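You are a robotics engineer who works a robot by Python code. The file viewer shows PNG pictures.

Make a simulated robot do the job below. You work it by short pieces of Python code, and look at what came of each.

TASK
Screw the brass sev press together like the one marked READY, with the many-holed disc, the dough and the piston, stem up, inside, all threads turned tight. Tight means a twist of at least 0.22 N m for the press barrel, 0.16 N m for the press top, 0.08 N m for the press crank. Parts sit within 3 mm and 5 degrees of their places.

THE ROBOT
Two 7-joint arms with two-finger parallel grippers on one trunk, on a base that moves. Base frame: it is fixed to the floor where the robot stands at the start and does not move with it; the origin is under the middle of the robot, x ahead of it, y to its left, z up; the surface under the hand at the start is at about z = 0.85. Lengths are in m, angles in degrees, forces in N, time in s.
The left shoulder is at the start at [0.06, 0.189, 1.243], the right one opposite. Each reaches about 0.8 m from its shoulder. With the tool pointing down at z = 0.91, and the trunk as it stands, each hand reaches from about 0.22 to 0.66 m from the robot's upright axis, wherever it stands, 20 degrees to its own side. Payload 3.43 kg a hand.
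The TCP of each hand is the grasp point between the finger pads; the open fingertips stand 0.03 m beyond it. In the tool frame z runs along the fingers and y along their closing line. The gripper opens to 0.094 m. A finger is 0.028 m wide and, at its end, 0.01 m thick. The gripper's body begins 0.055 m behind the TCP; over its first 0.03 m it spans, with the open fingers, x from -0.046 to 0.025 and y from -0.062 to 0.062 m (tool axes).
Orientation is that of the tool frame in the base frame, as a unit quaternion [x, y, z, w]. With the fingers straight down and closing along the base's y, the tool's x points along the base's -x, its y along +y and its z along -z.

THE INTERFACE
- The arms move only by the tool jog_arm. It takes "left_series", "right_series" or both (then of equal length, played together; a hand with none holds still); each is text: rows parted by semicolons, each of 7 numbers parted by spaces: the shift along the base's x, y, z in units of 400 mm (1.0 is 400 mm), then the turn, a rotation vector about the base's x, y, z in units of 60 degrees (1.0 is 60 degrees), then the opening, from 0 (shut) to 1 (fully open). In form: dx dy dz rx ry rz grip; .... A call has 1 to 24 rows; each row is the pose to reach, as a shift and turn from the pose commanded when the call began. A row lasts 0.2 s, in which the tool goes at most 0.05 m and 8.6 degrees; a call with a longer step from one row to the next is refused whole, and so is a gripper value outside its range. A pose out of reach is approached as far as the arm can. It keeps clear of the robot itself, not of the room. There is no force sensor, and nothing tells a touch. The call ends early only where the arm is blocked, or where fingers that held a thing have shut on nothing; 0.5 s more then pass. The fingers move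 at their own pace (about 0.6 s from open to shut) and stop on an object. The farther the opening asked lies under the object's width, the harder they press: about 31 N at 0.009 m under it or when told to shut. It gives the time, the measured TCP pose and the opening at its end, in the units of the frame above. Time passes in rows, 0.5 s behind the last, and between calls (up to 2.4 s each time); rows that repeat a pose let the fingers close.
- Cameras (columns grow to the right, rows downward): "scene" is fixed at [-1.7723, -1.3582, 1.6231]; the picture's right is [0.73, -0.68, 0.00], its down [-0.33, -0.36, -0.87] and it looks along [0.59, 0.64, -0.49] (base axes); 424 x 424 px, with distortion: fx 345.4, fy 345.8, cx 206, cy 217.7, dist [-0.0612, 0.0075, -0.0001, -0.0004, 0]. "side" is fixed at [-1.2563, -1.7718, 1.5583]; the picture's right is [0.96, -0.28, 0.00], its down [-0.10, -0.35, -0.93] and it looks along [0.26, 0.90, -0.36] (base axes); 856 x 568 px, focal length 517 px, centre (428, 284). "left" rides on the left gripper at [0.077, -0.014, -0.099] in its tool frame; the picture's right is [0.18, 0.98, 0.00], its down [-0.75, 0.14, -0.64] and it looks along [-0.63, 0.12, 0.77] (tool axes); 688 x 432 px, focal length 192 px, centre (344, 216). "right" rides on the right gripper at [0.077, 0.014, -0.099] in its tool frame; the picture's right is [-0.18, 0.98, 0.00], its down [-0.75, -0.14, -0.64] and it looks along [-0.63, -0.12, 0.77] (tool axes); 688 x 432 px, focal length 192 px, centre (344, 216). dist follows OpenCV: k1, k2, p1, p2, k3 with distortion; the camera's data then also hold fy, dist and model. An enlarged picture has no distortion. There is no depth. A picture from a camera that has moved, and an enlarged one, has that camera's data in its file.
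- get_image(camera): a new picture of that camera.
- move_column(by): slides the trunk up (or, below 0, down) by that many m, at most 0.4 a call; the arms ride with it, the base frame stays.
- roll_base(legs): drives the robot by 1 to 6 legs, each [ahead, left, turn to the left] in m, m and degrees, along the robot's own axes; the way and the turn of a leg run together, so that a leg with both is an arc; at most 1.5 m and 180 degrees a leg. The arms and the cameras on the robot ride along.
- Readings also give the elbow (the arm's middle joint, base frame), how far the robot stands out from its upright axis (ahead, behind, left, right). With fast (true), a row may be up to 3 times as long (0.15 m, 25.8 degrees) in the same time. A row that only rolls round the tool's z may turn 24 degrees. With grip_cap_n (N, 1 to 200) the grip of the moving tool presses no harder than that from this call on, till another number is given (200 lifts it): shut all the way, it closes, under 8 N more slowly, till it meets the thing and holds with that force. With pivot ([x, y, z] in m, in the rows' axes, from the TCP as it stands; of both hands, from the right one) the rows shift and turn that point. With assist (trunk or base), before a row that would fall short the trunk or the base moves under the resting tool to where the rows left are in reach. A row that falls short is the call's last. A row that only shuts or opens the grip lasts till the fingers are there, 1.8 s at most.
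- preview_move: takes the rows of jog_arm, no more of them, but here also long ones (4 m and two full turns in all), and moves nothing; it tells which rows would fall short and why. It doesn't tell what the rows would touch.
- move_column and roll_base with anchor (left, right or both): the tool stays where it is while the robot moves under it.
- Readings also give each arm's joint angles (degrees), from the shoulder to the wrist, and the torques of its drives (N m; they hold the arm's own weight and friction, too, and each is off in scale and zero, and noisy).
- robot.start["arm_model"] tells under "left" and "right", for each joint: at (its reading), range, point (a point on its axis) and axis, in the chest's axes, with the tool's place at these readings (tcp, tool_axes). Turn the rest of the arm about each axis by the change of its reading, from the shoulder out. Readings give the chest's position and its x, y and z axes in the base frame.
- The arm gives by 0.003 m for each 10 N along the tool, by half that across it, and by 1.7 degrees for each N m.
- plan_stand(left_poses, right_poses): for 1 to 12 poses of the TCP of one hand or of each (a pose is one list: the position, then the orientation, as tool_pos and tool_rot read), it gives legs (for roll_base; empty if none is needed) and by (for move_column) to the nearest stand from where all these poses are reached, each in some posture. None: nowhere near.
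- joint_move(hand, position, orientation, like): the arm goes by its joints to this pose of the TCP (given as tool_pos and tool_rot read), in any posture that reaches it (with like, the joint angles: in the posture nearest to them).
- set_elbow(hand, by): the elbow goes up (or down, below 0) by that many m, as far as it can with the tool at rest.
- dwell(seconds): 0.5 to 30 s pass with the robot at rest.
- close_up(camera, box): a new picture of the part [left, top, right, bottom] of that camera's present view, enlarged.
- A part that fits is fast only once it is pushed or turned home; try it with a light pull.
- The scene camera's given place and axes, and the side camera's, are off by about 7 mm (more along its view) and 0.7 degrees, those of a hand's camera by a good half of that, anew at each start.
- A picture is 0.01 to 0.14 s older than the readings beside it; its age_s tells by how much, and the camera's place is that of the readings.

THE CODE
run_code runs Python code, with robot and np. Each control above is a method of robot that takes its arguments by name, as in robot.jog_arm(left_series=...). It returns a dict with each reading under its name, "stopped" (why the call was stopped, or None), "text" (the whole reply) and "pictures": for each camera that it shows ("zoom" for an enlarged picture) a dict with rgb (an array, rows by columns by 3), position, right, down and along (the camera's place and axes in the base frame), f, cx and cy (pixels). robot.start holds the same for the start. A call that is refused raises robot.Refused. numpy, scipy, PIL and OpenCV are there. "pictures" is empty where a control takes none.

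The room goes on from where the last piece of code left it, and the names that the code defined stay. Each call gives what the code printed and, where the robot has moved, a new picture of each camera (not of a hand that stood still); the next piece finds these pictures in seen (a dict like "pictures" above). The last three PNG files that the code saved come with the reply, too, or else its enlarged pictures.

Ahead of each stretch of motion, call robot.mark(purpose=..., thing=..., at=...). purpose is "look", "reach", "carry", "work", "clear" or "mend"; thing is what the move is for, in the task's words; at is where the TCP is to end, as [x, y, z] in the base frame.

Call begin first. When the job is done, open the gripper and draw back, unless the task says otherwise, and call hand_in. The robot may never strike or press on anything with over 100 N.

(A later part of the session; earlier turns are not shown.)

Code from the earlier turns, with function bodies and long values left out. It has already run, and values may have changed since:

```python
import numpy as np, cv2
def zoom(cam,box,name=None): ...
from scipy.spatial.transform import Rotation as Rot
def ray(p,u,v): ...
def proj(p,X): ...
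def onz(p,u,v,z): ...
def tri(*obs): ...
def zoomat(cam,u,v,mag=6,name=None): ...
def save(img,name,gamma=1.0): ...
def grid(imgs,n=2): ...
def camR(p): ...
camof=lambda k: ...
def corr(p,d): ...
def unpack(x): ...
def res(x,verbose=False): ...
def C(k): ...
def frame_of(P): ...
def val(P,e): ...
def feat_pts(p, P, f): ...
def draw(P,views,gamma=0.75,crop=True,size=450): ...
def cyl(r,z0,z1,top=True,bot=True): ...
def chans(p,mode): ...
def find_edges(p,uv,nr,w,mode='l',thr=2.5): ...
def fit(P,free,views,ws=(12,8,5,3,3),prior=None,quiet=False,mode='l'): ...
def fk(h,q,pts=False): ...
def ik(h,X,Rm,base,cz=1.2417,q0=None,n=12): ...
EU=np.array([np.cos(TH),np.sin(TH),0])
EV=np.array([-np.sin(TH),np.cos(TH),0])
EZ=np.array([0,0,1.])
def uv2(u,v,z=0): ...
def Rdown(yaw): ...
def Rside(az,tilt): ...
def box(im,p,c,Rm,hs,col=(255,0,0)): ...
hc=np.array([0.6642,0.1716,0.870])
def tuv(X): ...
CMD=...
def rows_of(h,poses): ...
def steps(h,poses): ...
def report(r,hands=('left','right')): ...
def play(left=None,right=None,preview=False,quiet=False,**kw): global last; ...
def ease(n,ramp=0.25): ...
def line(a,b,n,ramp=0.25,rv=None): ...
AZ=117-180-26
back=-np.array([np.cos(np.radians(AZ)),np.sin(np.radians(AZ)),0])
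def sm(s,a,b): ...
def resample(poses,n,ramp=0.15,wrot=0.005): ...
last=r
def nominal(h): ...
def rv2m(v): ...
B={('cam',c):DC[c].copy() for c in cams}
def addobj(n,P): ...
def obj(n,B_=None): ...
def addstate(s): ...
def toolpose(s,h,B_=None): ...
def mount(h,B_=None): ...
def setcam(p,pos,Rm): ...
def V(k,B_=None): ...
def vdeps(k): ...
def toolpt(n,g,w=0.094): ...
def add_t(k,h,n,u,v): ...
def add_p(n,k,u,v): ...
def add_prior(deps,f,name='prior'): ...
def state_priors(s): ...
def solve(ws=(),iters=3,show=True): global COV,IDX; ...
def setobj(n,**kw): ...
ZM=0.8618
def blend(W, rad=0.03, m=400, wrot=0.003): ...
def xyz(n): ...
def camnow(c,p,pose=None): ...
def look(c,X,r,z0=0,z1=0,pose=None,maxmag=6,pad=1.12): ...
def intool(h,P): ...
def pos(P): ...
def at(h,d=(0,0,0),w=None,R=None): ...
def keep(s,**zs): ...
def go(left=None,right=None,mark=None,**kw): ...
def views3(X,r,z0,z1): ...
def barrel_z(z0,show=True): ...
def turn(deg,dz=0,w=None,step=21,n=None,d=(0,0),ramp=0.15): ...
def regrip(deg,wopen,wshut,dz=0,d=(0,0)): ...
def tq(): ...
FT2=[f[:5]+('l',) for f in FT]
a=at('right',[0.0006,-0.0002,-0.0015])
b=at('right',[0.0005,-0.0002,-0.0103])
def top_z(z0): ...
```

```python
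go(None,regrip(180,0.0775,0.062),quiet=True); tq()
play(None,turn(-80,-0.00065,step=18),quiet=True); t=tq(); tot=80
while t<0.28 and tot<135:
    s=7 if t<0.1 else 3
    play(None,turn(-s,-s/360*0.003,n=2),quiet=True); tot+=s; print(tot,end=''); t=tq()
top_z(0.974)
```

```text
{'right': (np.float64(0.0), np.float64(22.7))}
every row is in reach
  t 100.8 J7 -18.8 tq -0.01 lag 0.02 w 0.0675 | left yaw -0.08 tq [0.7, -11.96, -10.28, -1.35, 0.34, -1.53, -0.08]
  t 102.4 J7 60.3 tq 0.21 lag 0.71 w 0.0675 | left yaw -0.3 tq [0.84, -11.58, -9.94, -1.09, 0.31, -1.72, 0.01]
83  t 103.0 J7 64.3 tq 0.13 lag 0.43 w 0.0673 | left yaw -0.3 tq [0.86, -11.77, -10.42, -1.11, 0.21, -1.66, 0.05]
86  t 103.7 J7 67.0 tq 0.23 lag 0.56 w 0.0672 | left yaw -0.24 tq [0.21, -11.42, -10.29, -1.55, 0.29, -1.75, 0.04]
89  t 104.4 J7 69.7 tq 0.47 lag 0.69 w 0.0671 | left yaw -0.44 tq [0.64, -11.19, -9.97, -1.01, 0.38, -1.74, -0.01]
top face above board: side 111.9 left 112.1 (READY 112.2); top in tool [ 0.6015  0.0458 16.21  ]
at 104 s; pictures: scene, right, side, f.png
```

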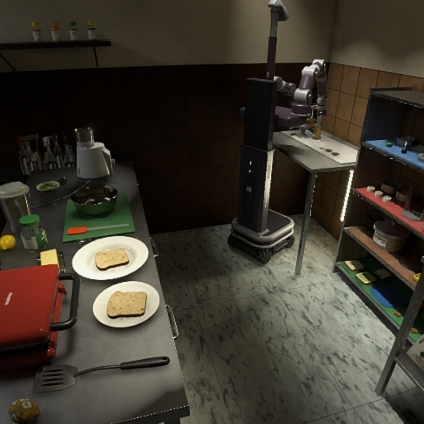

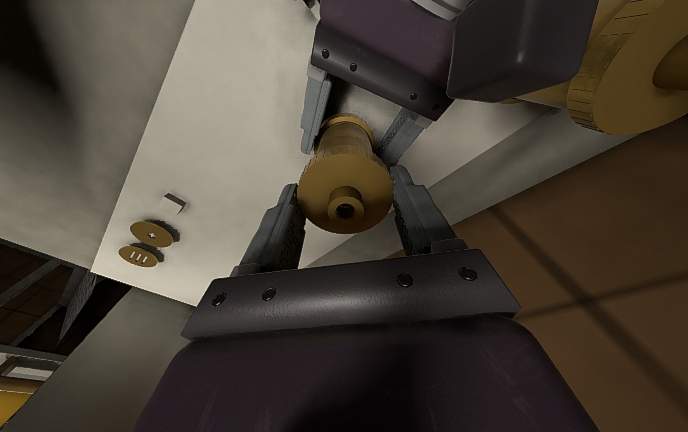

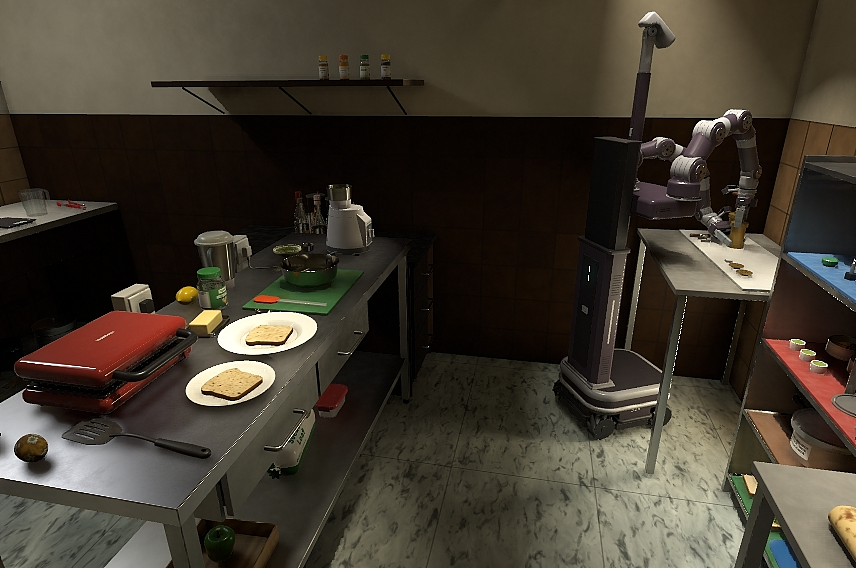

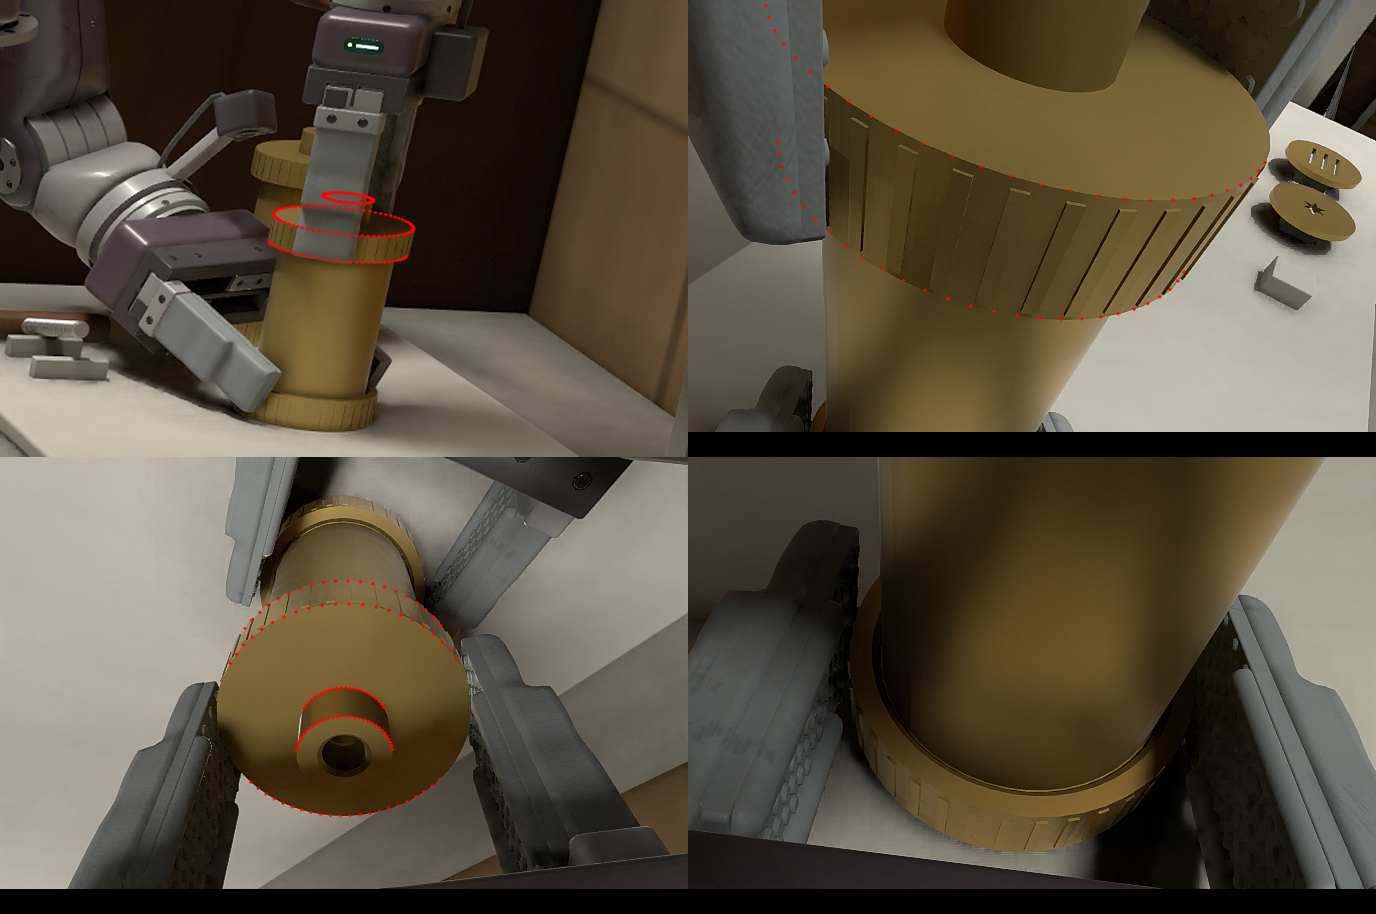

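```python
add_p('tip','r3crank',173,94); add_p('tip','r4crank',126,173)
solve(show=False)
tip=B[('pt','tip')].copy(); print('tip',tip,'hend',B[('pt','hend')])
d0=(hc-tip)/np.linalg.norm(hc-tip); x0_=np.cross(d0,EZ); x0_/=np.linalg.norm(x0_); R0=np.stack([x0_,np.cross(d0,x0_),d0],1)
FC=[('s','r',0.003,0.075,1,'l'),('s','r',0.003,0.075,-1,'l')]
v=[(V(k),FC) for k in['ld','r3crank','r4crank','r2crank','cc']]
Pc=fit(dict(x=tip[0],y=tip[1],z=tip[2],ax=0.,ay=0.,r=0.005,R0=R0),['ax','ay','r'],v,ws=(6,4,3,2))
tip,Rs=frame_of(Pc); dsh=Rs[:,2]; print('dir',dsh,tuv(dsh),np.degrees(np.arcsin(dsh[2])),'handle centre',tip+0.091*dsh)
p=V('r4crank')
for n,u,v_ in [('rest1',161,66),('rest1',190,78),('rest1',100,300),('rest2',342,140),('rest2',369,150)]: print(n,tuv(onz(p,u,v_,0.8718)))
print('tip',tuv(tip))
def boxpts(c,hs,n=5):
    g=np.linspace(-1,1,n); P=np.array([[i,j,k] for i in g for j in g for k in g if max(abs(i),abs(j),abs(k))==1]); return np.array(c)+P*hs
def handpts(h,pose,fingers=True):
    p,Rm,w=pose[:3]; t,Rc_=mount(h); a=np.linspace(0,2*np.pi,16)
    L=[boxpts([0,0,-0.08],[0.025,0.052,0.025],7),boxpts([-0.035,0,-0.075],[0.011,0.016,0.02]),t+boxpts([0,0,-0.012],[0.013,0.013,0.012])@Rc_.T]
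    L+=[np.stack([0.042*np.cos(a),0.042*np.sin(a),0*a+z],1) for z in np.linspace(-0.11,-0.245,8)]
    if fingers:
        for s in(-1,1): L+=[boxpts([0,s*(w/2+0.005),0.018],[0.014,0.005,0.012]),boxpts([0,s*(w/2+0.008),-0.03],[0.015,0.008,0.038],7)]
    return p+np.vstack(L)@Rm.T
def dcyl(P,a,b,r):
    a=np.array(a);b=np.array(b); L=np.linalg.norm(b-a); d=(b-a)/L; t=(P-a)@d; rad=np.linalg.norm(P-a-np.outer(t,d),axis=1)-r; ax=np.maximum(-t,t-L)
    return (np.hypot(np.maximum(rad,0),np.maximum(ax,0))+np.minimum(np.maximum(rad,ax),0)).min()
RY=np.array([0.8165,0.131,0]); PRS=np.array([0.7002,-0.0003,0]); he=B[('pt','rhend')]
def clear(P):
    return dict(press=min(dcyl(P,PRS+ZM*EZ,PRS+0.88*EZ,0.0345),dcyl(P,PRS+ZM*EZ,PRS+0.97*EZ,0.028),dcyl(P,PRS+0.959*EZ,PRS+0.974*EZ,0.0345),dcyl(P,PRS+0.96*EZ,PRS+0.987*EZ,0.012)),
      ready=min(dcyl(P,RY+ZM*EZ,RY+0.987*EZ,0.0345),dcyl(P,he,2*(RY+he[2]*EZ)-he,0.009)),
      crank=min(dcyl(P,tip,hc,0.005),dcyl(P,hc-0.045*EU,hc+0.045*EU,0.009)),mat=P[:,2].min()-ZM,wall=0.608-(P@EV).max())
from scipy.spatial import cKDTree
def check(Lp,Rp=None,extra=None):
    for i,a in enumerate(Lp):
        P=handpts('left',a); b=Rp[min(i,len(Rp)-1)] if Rp else CMD['right']
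        if extra is not None: P=np.vstack([P,a[0]+extra@a[1].T])
        c=clear(P); c['other']=cKDTree(handpts('right',b)).query(P)[0].min(); print(i,{k:int(round(x*1000)) for k,x in c.items()})
zc=-EZ-(-EZ@dsh)*dsh; zc/=np.linalg.norm(zc); Rcr=np.stack([-dsh,np.cross(zc,-dsh),zc],1)
Gc=tip+0.034*dsh; Xcr=Gc-0.023*zc; print(Xcr,tuv(Gc))
ol=at('left',w=0.082); orr=at('right',w=0.078)
Wl=[ol,[ol[0]+0.048*back+0.04*EZ,Rside(AZ,30),0.082],[Xcr-0.05*zc,Rcr,0.032],[Xcr-0.022*zc,Rcr,0.03]]
Lp=[at('left'),ol]+resample(blend(Wl,0.02),17,0.35)
Wr=[orr,[orr[0]+0.06*EZ,orr[1],0.078],[np.array([0.675,-0.065,1.135]),Rdown(54),0.04]]
Rp=[orr]+resample(blend(Wr,0.025),20,0.2)
check(Lp,Rp); play(Lp,Rp,preview=True);
save(grid(draw(Pc,v),3),'f.png')
```

```text
tip [0.6263 0.0926 0.8925] hend [0.6235 0.1915 0.8704]
ax=-0.0131(1.7) ay=0.0035(0.6) r=0.0050(0.0) n 136 med 0.49
dir [ 0.421   0.8687 -0.2609] [-0.0024  0.9654 -0.2609] -15.125499889620752 handle centre [0.6646 0.1717 0.8687]
rest1 [0.5025 0.3621 0.8718]
rest1 [0.5025 0.3691 0.8718]
rest1 [0.5421 0.3688 0.8718]
rest2 [0.5023 0.4072 0.8718]
rest2 [0.5021 0.4141 0.8718]
tip [0.5223 0.3578 0.8925]
[0.6432 0.1276 0.9058] [0.5222 0.3906 0.8836]
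0 {'press': -7, 'ready': 32, 'crank': 12, 'mat': 5, 'wall': 57, 'other': 36}
1 {'press': 6, 'ready': 32, 'crank': 12, 'mat': 5, 'wall': 57, 'other': 36}
2 {'press': 6, 'ready': 32, 'crank': 14, 'mat': 8, 'wall': 55, 'other': 38}
3 {'press': 7, 'ready': 32, 'crank': 16, 'mat': 13, 'wall': 50, 'other': 45}
4 {'press': 11, 'ready': 30, 'crank': 20, 'mat': 21, 'wall': 43, 'other': 52}
5 {'press': 18, 'ready': 27, 'crank': 28, 'mat': 32, 'wall': 34, 'other': 60}
6 {'press': 23, 'ready': 29, 'crank': 29, 'mat': 40, 'wall': 27, 'other': 66}
7 {'press': 24, 'ready': 34, 'crank': 25, 'mat': 43, 'wall': 26, 'other': 68}
8 {'press': 26, 'ready': 39, 'crank': 21, 'mat': 43, 'wall': 29, 'other': 70}
9 {'press': 31, 'ready': 43, 'crank': 15, 'mat': 45, 'wall': 34, 'other': 72}
10 {'press': 37, 'ready': 47, 'crank': 14, 'mat': 46, 'wall': 40, 'other': 74}
11 {'press': 44, 'ready': 51, 'crank': 17, 'mat': 48, 'wall': 48, 'other': 74}
12 {'press': 53, 'ready': 56, 'crank': 23, 'mat': 51, 'wall': 58, 'other': 74}
13 {'press': 63, 'ready': 61, 'crank': 28, 'mat': 53, 'wall': 69, 'other': 76}
14 {'press': 70, 'ready': 66, 'crank': 33, 'mat': 56, 'wall': 80, 'other': 79}
15 {'press': 77, 'ready': 70, 'crank': 37, 'mat': 57, 'wall': 90, 'other': 84}
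16 {'press': 77, 'ready': 72, 'crank': 29, 'mat': 48, 'wall': 98, 'other': 91}
17 {'press': 71, 'ready': 72, 'crank': 20, 'mat': 38, 'wall': 101, 'other': 98}
18 {'press': 69, 'ready': 72, 'crank': 16, 'mat': 33, 'wall': 102, 'other': 104}
{'left': (np.float64(0.0176), np.float64(5.7)), 'right': (np.float64(0.0255), np.float64(7.3))}
every row is in reach
at 104 s; pictures: scene, side, f.png
```

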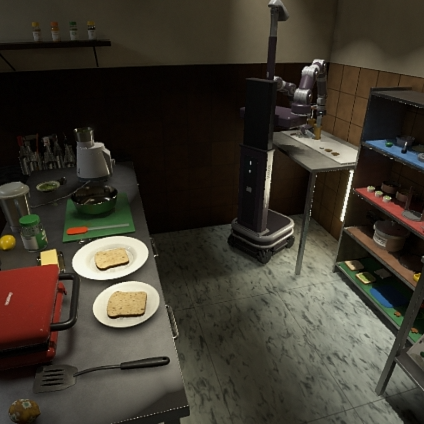

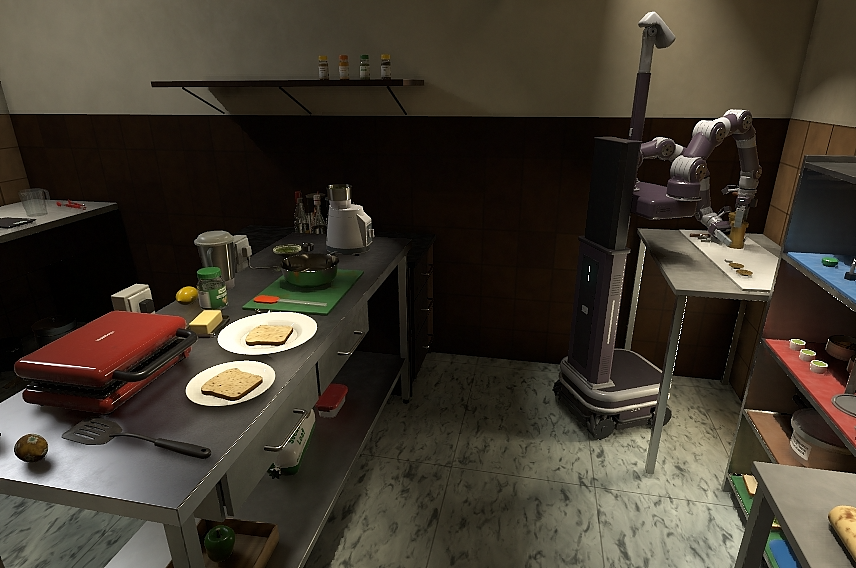

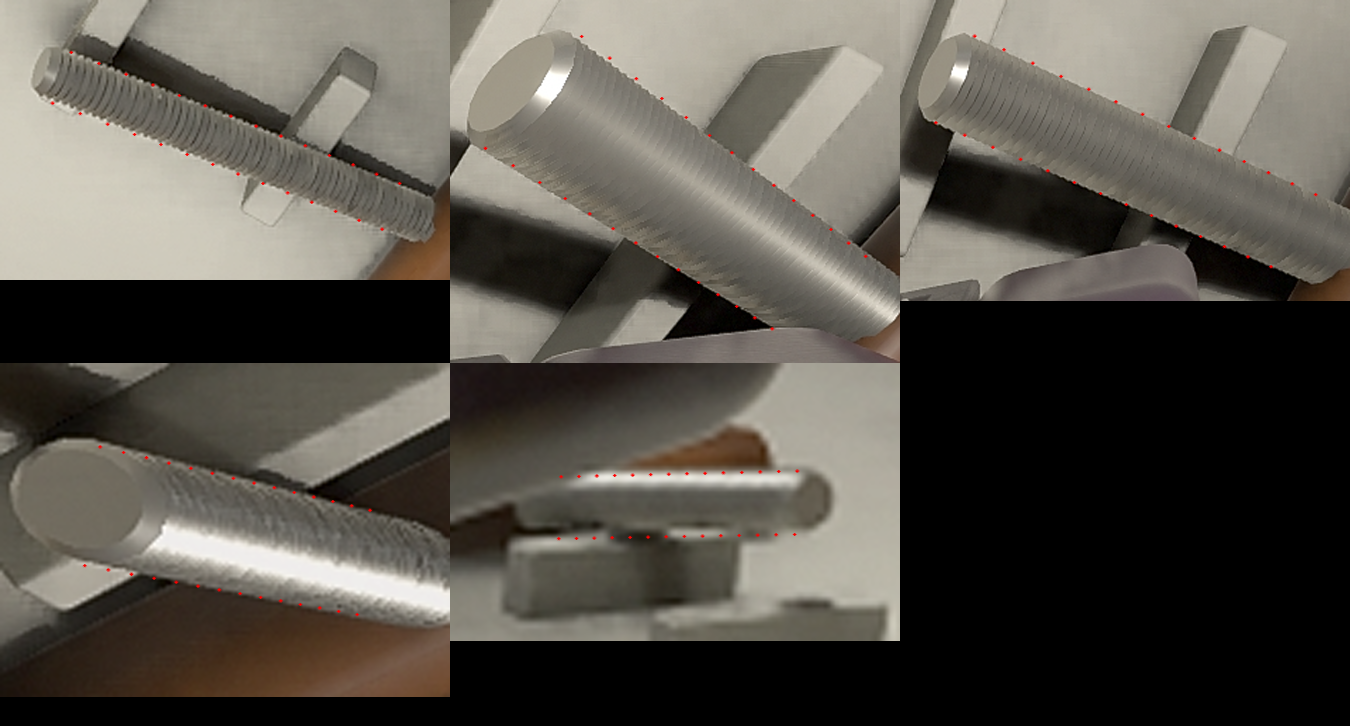

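```python
hc=np.array([0.6648,0.172,0.8704]); dsh=(hc-tip)/np.linalg.norm(hc-tip)
zc=-EZ-(-EZ@dsh)*dsh; zc/=np.linalg.norm(zc); Rcr=np.stack([-dsh,np.cross(zc,-dsh),zc],1)
Gc=tip+0.034*dsh; Xcr=Gc-0.0225*zc
Wl=[ol,[ol[0]+0.048*back+0.045*EZ,Rside(AZ,30),0.082],[Xcr-0.055*zc,Rcr,0.032],[Xcr,Rcr,0.028]]
Lp=[at('left'),ol]+resample(blend(Wl,0.02),19,0.35)
go(Lp,Rp,('reach','press crank',Xcr))
pl=look('left',Gc+0.012*dsh,0.06,-0.01,0.01); ps=look('side',Gc,0.06,-0.01,0.03); pc=look('scene',Gc,0.06,-0.01,0.03)
x0_=np.cross(dsh,EZ); x0_/=np.linalg.norm(x0_); R0=np.stack([x0_,np.cross(dsh,x0_),dsh],1)
Pc=dict(x=tip[0],y=tip[1],z=tip[2],ax=0.,ay=0.,r=0.0049,R0=R0)
save(grid(draw(Pc,[(p,FC+[('c',0.004,0,-180,175,'l')]) for p in(pl,ps,pc)],crop=False,size=688)),'f.png')
```

```text
{'left': (np.float64(0.0182), np.float64(5.5)), 'right': (np.float64(0.0255), np.float64(7.3))}
every row is in reach
t 109.3 stopped: None chest z 1.2355
  left [0.6431 0.126  0.907 ] err mm [ 0.  -1.2  1. ] deg [-0.06 -0.01 -0.38] w 0.0291 
    q [-18.8, 50.8, 19.3, 94.3, -140.1, -22.1, -135.3] tq [1.1, -11.16, -10.19, -1.07, 0.27, -0.15, -0.13]
  right [ 0.6741 -0.0659  1.1341] err mm [-0.9 -0.9 -0.9] deg [0.1  0.05 0.1 ] w 0.0409 
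    q [-2.4, 11.8, 25.4, 95.2, 0.1, 47.5, -51.9] tq [0.66, -10.57, -9.31, -4.7, 0.07, -0.03, -0.05]
at 109 s; pictures: scene, right, left, side, f.png
```

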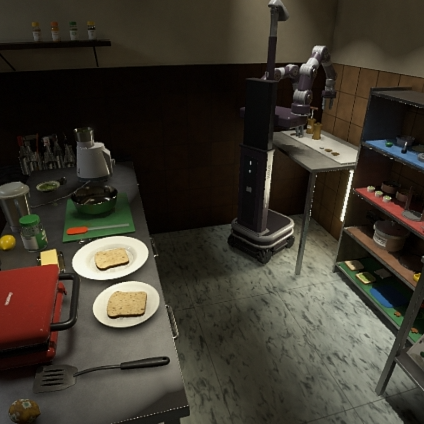

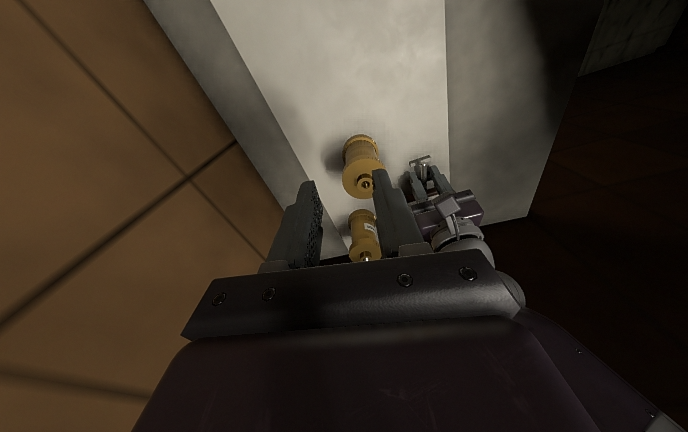

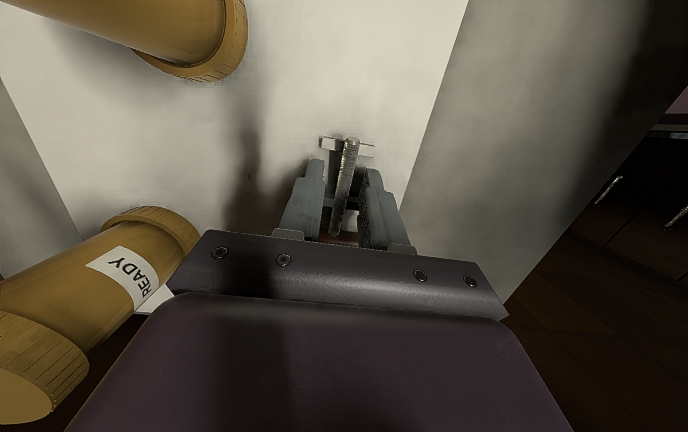

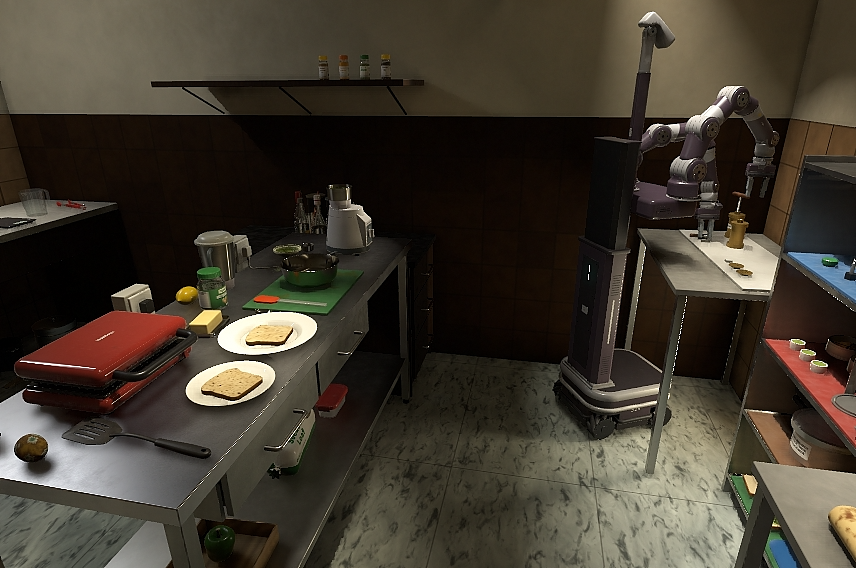

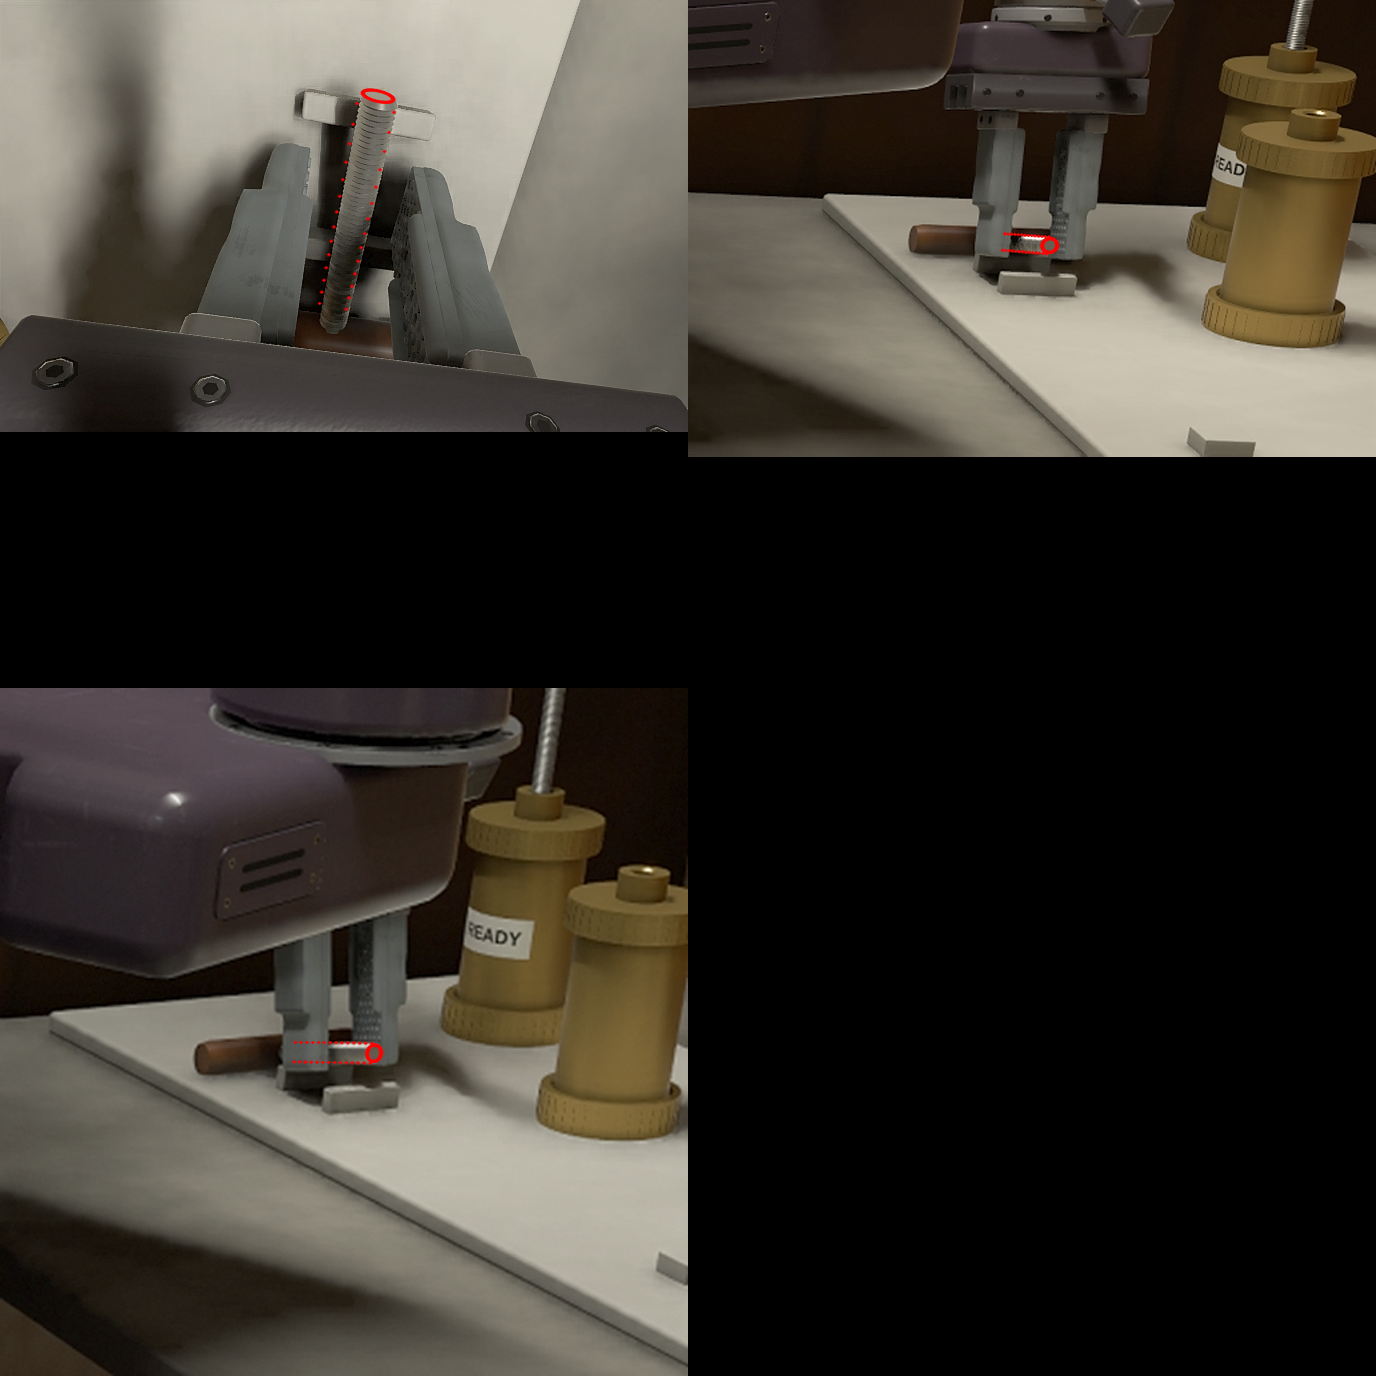

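```python
d=0.0012*zc+0.0003*Rcr[:,1]
play([at('left',d,0.019),at('left',d,0.012),at('left',d,0.0),at('left',d,0.0)],None)
def Runder(az,tilt): return Rside(az,tilt)@np.diag([-1.,-1,1])
AZ2=-40; Ru=Runder(AZ2,0); ZS=0.0215
ext=np.vstack([boxpts([-0.0115,0,ZS],[0.0455,0.005,0.005],7),boxpts([-0.057,0,ZS],[0.009,0.045,0.009],7)])
Xh=PRS+(0.9868+0.006+0.034)*EZ-ZS*Ru[:,2]
Wl=[CMD['left'],at('left',[0,0,0.05]),[Xh-0.03*Ru[:,2]+0.018*EZ,Ru,0.0],[Xh+0.016*EZ,Ru,0.0],[Xh,Ru,0.0]]
Lp=resample(blend(Wl,0.025),24,0.2,wrot=0.004)
check(Lp,None,ext); play(Lp,None,preview=True)
pl=look('left',Gc+0.005*dsh,0.04,-0.005,0.005); save(pl['rgb'],'f.png',0.6)
```

```text
t 110.2 stopped: None chest z 1.2355
  left [0.6412 0.1274 0.9063] err mm [-1.5  0.3  1.4] deg [ 0.04  0.07 -0.23] w 0.0084 
    q [-18.8, 50.9, 19.3, 94.4, -140.1, -22.0, -135.3] tq [0.12, -10.03, -9.74, -0.5, 0.18, -0.43, -0.06]
  right [ 0.6738 -0.0658  1.1341] err mm [-1.2 -0.8 -0.9] deg [0.1  0.05 0.1 ] w 0.0409 
    q [-2.4, 11.8, 25.4, 95.2, 0.1, 47.5, -51.8] tq [0.45, -9.9, -9.33, -5.27, 0.14, 0.04, -0.01]
0 {'press': 62, 'ready': 74, 'crank': -7, 'mat': 4, 'wall': 113, 'other': 112}
1 {'press': 62, 'ready': 75, 'crank': 1, 'mat': 17, 'wall': 113, 'other': 105}
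2 {'press': 68, 'ready': 76, 'crank': 19, 'mat': 36, 'wall': 115, 'other': 97}
3 {'press': 73, 'ready': 70, 'crank': 34, 'mat': 51, 'wall': 128, 'other': 92}
4 {'press': 74, 'ready': 62, 'crank': 39, 'mat': 58, 'wall': 147, 'other': 94}
5 {'press': 69, 'ready': 56, 'crank': 42, 'mat': 66, 'wall': 151, 'other': 102}
6 {'press': 64, 'ready': 52, 'crank': 46, 'mat': 73, 'wall': 152, 'other': 109}
7 {'press': 59, 'ready': 52, 'crank': 51, 'mat': 81, 'wall': 154, 'other': 105}
8 {'press': 53, 'ready': 55, 'crank': 56, 'mat': 88, 'wall': 156, 'other': 104}
9 {'press': 47, 'ready': 62, 'crank': 61, 'mat': 91, 'wall': 159, 'other': 103}
10 {'press': 41, 'ready': 67, 'crank': 66, 'mat': 95, 'wall': 164, 'other': 102}
11 {'press': 35, 'ready': 70, 'crank': 71, 'mat': 98, 'wall': 169, 'other': 99}
12 {'press': 30, 'ready': 69, 'crank': 77, 'mat': 102, 'wall': 175, 'other': 95}
13 {'press': 27, 'ready': 71, 'crank': 84, 'mat': 107, 'wall': 182, 'other': 92}
14 {'press': 26, 'ready': 77, 'crank': 92, 'mat': 112, 'wall': 191, 'other': 83}
15 {'press': 22, 'ready': 81, 'crank': 99, 'mat': 117, 'wall': 200, 'other': 70}
16 {'press': 20, 'ready': 78, 'crank': 107, 'mat': 107, 'wall': 209, 'other': 58}
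17 {'press': 20, 'ready': 80, 'crank': 102, 'mat': 98, 'wall': 213, 'other': 45}
18 {'press': 24, 'ready': 86, 'crank': 91, 'mat': 91, 'wall': 209, 'other': 32}
19 {'press': 26, 'ready': 93, 'crank': 80, 'mat': 86, 'wall': 199, 'other': 21}
20 {'press': 24, 'ready': 97, 'crank': 67, 'mat': 82, 'wall': 192, 'other': 12}
21 {'press': 22, 'ready': 92, 'crank': 57, 'mat': 81, 'wall': 195, 'other': 8}
22 {'press': 12, 'ready': 88, 'crank': 47, 'mat': 71, 'wall': 196, 'other': 10}
23 {'press': 6, 'ready': 88, 'crank': 43, 'mat': 64, 'wall': 196, 'other': 15}
{'left': (np.float64(0.0192), np.float64(7.7))}
left hand would fall short: row 17, 18, 19, 20, 21, 22, 23, 24 (row 17: joint 3, 5, 6 at its end (1 is at the shoulder); short by 0.004 m and 6.0 degrees; another posture of the arm reaches the last pose; with assist the robot looks for a place from which the rows are in reach)
at 110 s; pictures: scene, left, side, f.png
```

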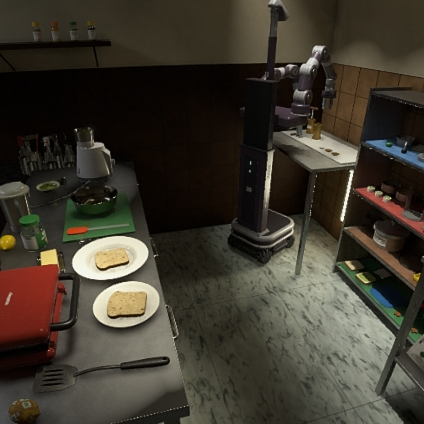

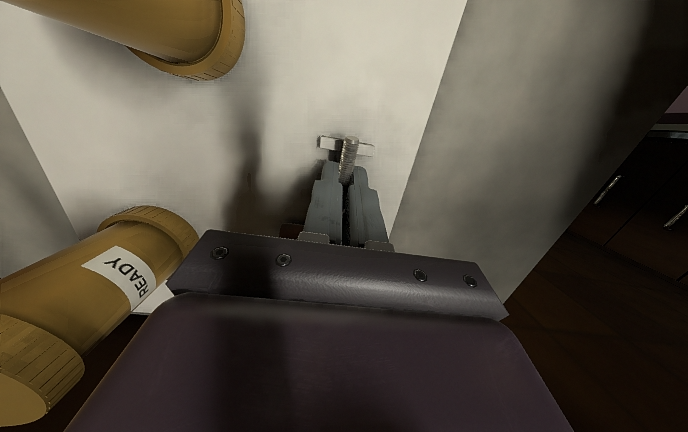

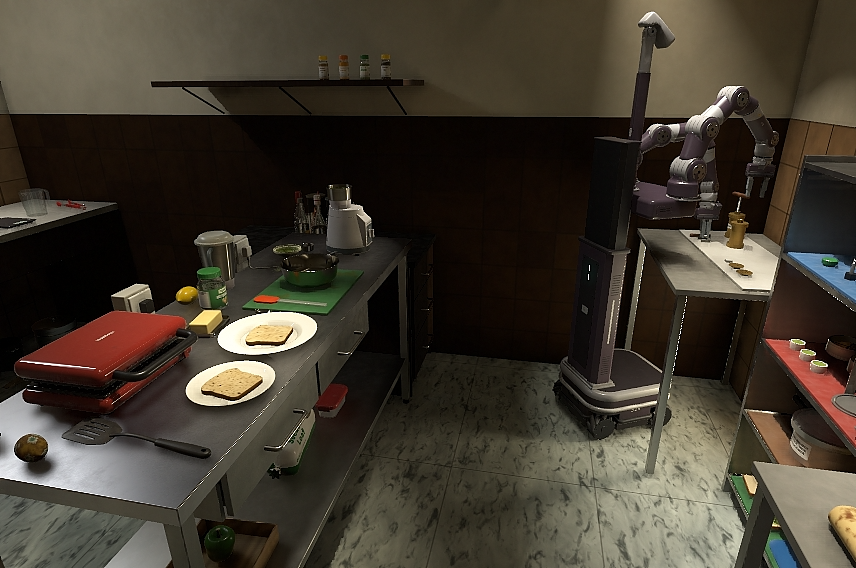

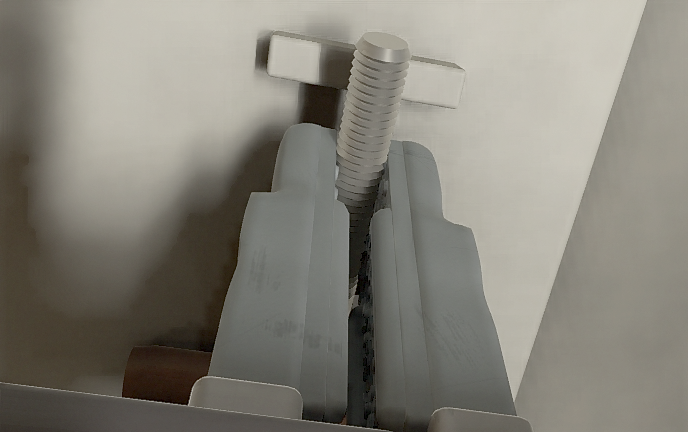

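```python
BASE=[0.234,0.1087,0]; CZ=1.236
qa=np.array(last['left_joint angles'])
for az in(-40,-55,-70):
    Ru=Runder(az,0); Xh=PRS+(0.9868+0.006+0.034)*EZ-ZS*Ru[:,2]; R2=Runder(az,15)
    print(az,ik('left',Xh,Ru,BASE,CZ,q0=[-30,60,30,100,-20,-100,0],n=1),ik('left',PRS+0.966*EZ-0.018*R2[:,2],R2,BASE,CZ,q0=[-30,60,30,100,-20,-100,0],n=1))
AZ2=-55; Ru=Runder(AZ2,0); Xh=PRS+(0.9868+0.006+0.034)*EZ-ZS*Ru[:,2]
qb=ik('left',Xh,Ru,BASE,CZ,q0=[-30,60,30,100,-20,-100,0],n=1)[0]
Ra,Rb=fk('left',qa)[1],fk('left',qb)[1]
ea,eb=Rot.from_matrix(CMD['left'][1]@Ra.T).as_rotvec(),Rot.from_matrix(Ru@Rb.T).as_rotvec()
def Rj(s):
    w=np.full(7,s); w[5]=s**1.3
    return rv2m(ea*(1-s)+eb*s)@fk('left',qa+(qb-qa)*w)[1]
pa=CMD['left'][0]+0.05*EZ; pb_=Xh-0.035*Ru[:,2]+0.013*EZ
Wl=[CMD['left'],[pa,CMD['left'][1],0.0]]+[[pa+(pb_-pa)*s+0.02*np.sin(np.pi*s)*EZ,Rj(s),0.0] for s in np.linspace(0,1,7)[1:]]+[[Xh+0.011*EZ,Ru,0.0],[Xh,Ru,0.0]]
Lp=resample(blend(Wl,0.025),24,0.15,wrot=0.006)
Rp=line(CMD['right'],[PRS+[-0.004,-0.012,1.152],Rdown(AZ2+90),0.04],20,0.3)
check(Lp,Rp,ext); play(Lp,Rp,preview=True);
```

```text
-40 [array([-33.,  36.,  66.,  77.,  -7., -89.,   0.])] [array([-33.,  43.,  55.,  83.,  -7., -76.,  -0.])]
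-55 [array([-22.,  41.,  58.,  79., -33., -88.,   1.])] [array([-23.,  47.,  48.,  84., -32., -74.,   0.])]
-70 [array([-15.,  46.,  54.,  72., -56., -85.,   8.])] [array([-16.,  52.,  43.,  78., -56., -71.,   6.])]
0 {'press': 62, 'ready': 74, 'crank': -2, 'mat': 14, 'wall': 113, 'other': 106}
1 {'press': 72, 'ready': 77, 'crank': 26, 'mat': 43, 'wall': 111, 'other': 92}
2 {'press': 72, 'ready': 78, 'crank': 32, 'mat': 49, 'wall': 104, 'other': 87}
3 {'press': 63, 'ready': 80, 'crank': 35, 'mat': 52, 'wall': 96, 'other': 85}
4 {'press': 55, 'ready': 80, 'crank': 37, 'mat': 55, 'wall': 88, 'other': 87}
5 {'press': 49, 'ready': 77, 'crank': 41, 'mat': 58, 'wall': 80, 'other': 98}
6 {'press': 45, 'ready': 65, 'crank': 46, 'mat': 63, 'wall': 70, 'other': 110}
7 {'press': 41, 'ready': 53, 'crank': 50, 'mat': 69, 'wall': 61, 'other': 114}
8 {'press': 38, 'ready': 45, 'crank': 54, 'mat': 76, 'wall': 54, 'other': 104}
9 {'press': 37, 'ready': 39, 'crank': 59, 'mat': 84, 'wall': 46, 'other': 98}
10 {'press': 37, 'ready': 39, 'crank': 64, 'mat': 94, 'wall': 39, 'other': 96}
11 {'press': 38, 'ready': 41, 'crank': 72, 'mat': 104, 'wall': 36, 'other': 96}
12 {'press': 38, 'ready': 47, 'crank': 84, 'mat': 114, 'wall': 33, 'other': 96}
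13 {'press': 38, 'ready': 60, 'crank': 98, 'mat': 125, 'wall': 31, 'other': 79}
14 {'press': 37, 'ready': 76, 'crank': 112, 'mat': 132, 'wall': 32, 'other': 62}
15 {'press': 36, 'ready': 83, 'crank': 115, 'mat': 133, 'wall': 36, 'other': 44}
16 {'press': 33, 'ready': 93, 'crank': 111, 'mat': 123, 'wall': 41, 'other': 30}
17 {'press': 30, 'ready': 100, 'crank': 95, 'mat': 110, 'wall': 50, 'other': 21}
18 {'press': 28, 'ready': 101, 'crank': 83, 'mat': 101, 'wall': 62, 'other': 16}
19 {'press': 27, 'ready': 100, 'crank': 76, 'mat': 91, 'wall': 76, 'other': 18}
20 {'press': 28, 'ready': 102, 'crank': 68, 'mat': 83, 'wall': 95, 'other': 19}
21 {'press': 25, 'ready': 94, 'crank': 60, 'mat': 78, 'wall': 114, 'other': 17}
22 {'press': 17, 'ready': 90, 'crank': 44, 'mat': 76, 'wall': 132, 'other': 18}
23 {'press': 6, 'ready': 88, 'crank': 31, 'mat': 64, 'wall': 136, 'other': 29}
{'left': (np.float64(0.0298), np.float64(11.5)), 'right': (np.float64(0.0039), np.float64(1.3))}
every row is in reach
at 110 s; pictures: scene, side
```

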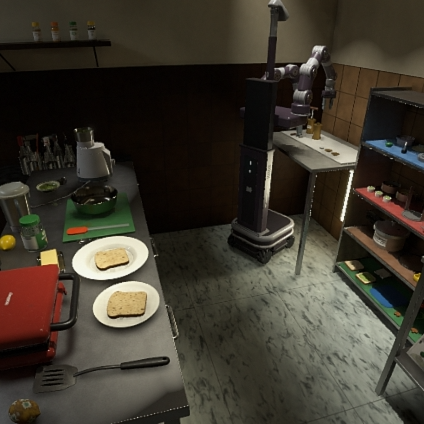

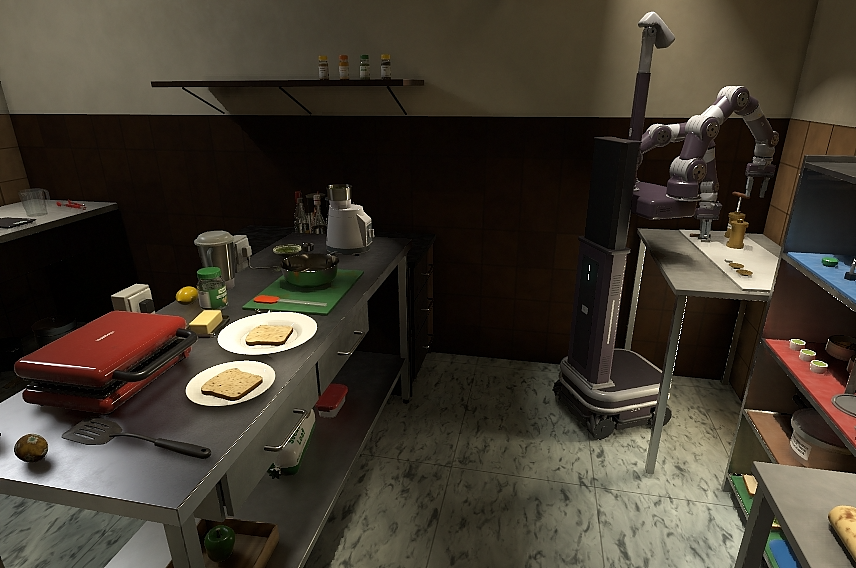

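```python
def mk(ex):
    def Rj(s):
        w=np.full(7,s); w[5]=s**ex
        return rv2m(ea*(1-s)+eb*s)@fk('left',qa+(qb-qa)*w)[1]
    ss=np.linspace(0,1,9); Rs=[Rj(s) for s in ss]; c=np.cumsum([0]+[Rot.from_matrix(a@b.T).magnitude() for a,b in zip(Rs,Rs[1:])]); print(ex,'total deg',np.degrees(c[-1])); c/=c[-1]
    Wl=[CMD['left'],[pa,CMD['left'][1],0.0]]+[[pa+(pb_-pa)*s+0.02*np.sin(np.pi*s)*EZ,Rm,0.0] for s,Rm in list(zip(c,Rs))[1:]]+[[Xh+0.011*EZ,Ru,0.0],[Xh,Ru,0.0]]
    return resample(blend(Wl,0.025),24,0.15,wrot=0.0035)
for ex in(2.2,3.2):
    Lp=mk(ex); play(Lp,Rp,preview=True)
check(mk(2.2),Rp,ext)
```

```text
2.2 total deg 238.00588828768954
{'left': (np.float64(0.0225), np.float64(12.4)), 'right': (np.float64(0.0039), np.float64(1.3))}
every row is in reach
3.2 total deg 244.49548403311874
{'left': (np.float64(0.023), np.float64(12.7)), 'right': (np.float64(0.0039), np.float64(1.3))}
every row is in reach
2.2 total deg 238.00588828768954
0 {'press': 62, 'ready': 74, 'crank': -8, 'mat': 8, 'wall': 113, 'other': 110}
1 {'press': 66, 'ready': 76, 'crank': 14, 'mat': 30, 'wall': 113, 'other': 98}
2 {'press': 75, 'ready': 78, 'crank': 33, 'mat': 50, 'wall': 110, 'other': 87}
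3 {'press': 65, 'ready': 82, 'crank': 37, 'mat': 54, 'wall': 107, 'other': 83}
4 {'press': 56, 'ready': 85, 'crank': 41, 'mat': 58, 'wall': 103, 'other': 80}
5 {'press': 50, 'ready': 83, 'crank': 45, 'mat': 63, 'wall': 99, 'other': 86}
6 {'press': 45, 'ready': 77, 'crank': 51, 'mat': 68, 'wall': 95, 'other': 99}
7 {'press': 41, 'ready': 66, 'crank': 57, 'mat': 74, 'wall': 90, 'other': 108}
8 {'press': 38, 'ready': 58, 'crank': 61, 'mat': 81, 'wall': 84, 'other': 96}
9 {'press': 38, 'ready': 53, 'crank': 65, 'mat': 89, 'wall': 80, 'other': 87}
10 {'press': 39, 'ready': 52, 'crank': 69, 'mat': 98, 'wall': 73, 'other': 83}
11 {'press': 40, 'ready': 54, 'crank': 76, 'mat': 107, 'wall': 69, 'other': 83}
12 {'press': 41, 'ready': 56, 'crank': 86, 'mat': 116, 'wall': 63, 'other': 81}
13 {'press': 41, 'ready': 67, 'crank': 99, 'mat': 127, 'wall': 59, 'other': 74}
14 {'press': 41, 'ready': 85, 'crank': 110, 'mat': 131, 'wall': 58, 'other': 56}
15 {'press': 39, 'ready': 96, 'crank': 114, 'mat': 131, 'wall': 57, 'other': 40}
16 {'press': 36, 'ready': 97, 'crank': 114, 'mat': 132, 'wall': 60, 'other': 28}
17 {'press': 32, 'ready': 101, 'crank': 111, 'mat': 127, 'wall': 65, 'other': 20}
18 {'press': 28, 'ready': 104, 'crank': 95, 'mat': 113, 'wall': 74, 'other': 18}
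19 {'press': 27, 'ready': 103, 'crank': 84, 'mat': 99, 'wall': 86, 'other': 20}
20 {'press': 28, 'ready': 98, 'crank': 70, 'mat': 85, 'wall': 103, 'other': 19}
21 {'press': 19, 'ready': 90, 'crank': 53, 'mat': 77, 'wall': 124, 'other': 17}
22 {'press': 16, 'ready': 90, 'crank': 41, 'mat': 74, 'wall': 135, 'other': 19}
23 {'press': 6, 'ready': 88, 'crank': 31, 'mat': 64, 'wall': 136, 'other': 29}
at 110 s; pictures: scene, side
```

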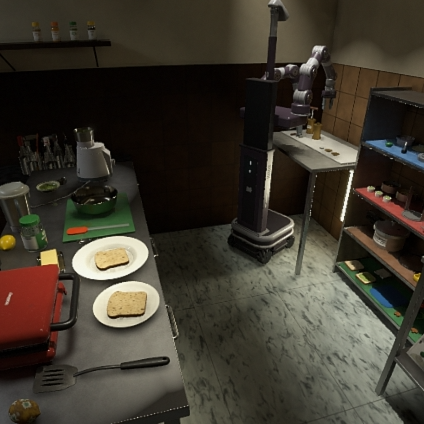

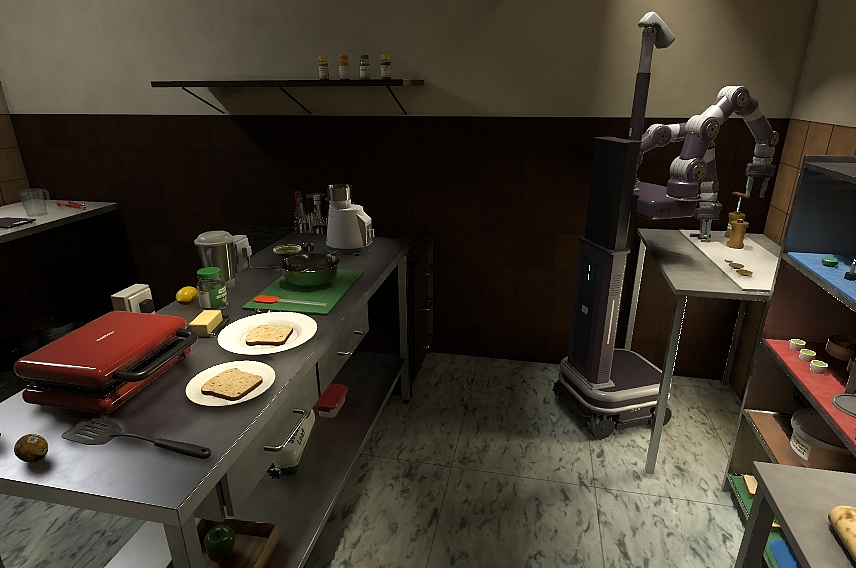

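```python
go(mk(2.2),Rp,('carry','press crank',Xh),fast=True)
BZ=PRS+0.9868*EZ
pl=look('left',BZ,0.02,-0.012,0.06); ps=look('side',BZ,0.045,-0.03,0.11); pc=look('scene',BZ,0.045,-0.03,0.11); pr_=look('right',BZ,0.05,-0.01,0.1)
save(grid([p['rgb'] for p in(pl,pr_,ps,pc)]),'f.png',0.65)
```

```text
2.2 total deg 238.00588828768954
{'left': (np.float64(0.0225), np.float64(12.4)), 'right': (np.float64(0.0039), np.float64(1.3))}
every row is in reach
t 115.4 stopped: None chest z 1.2387
  left [0.6875 0.0163 1.0269] err mm [-0.4 -1.   0.1] deg [ 0.07 -0.22  0.13] w 0.0084 
    q [-22.4, 61.0, 21.9, 105.3, -32.6, -97.1, -4.8] tq [0.94, -10.72, -9.48, 0.13, 0.0, -1.85, -0.16]
  right [ 0.696  -0.0119  1.1517] err mm [-0.2  0.4 -0.3] deg [0.07 0.14 0.28] w 0.0409 
    q [-9.7, 15.4, 23.8, 87.6, 0.0, 53.2, -25.6] tq [0.4, -11.07, -9.86, -5.19, 0.11, 0.03, -0.02]
at 115 s; pictures: scene, right, left, side, f.png
```

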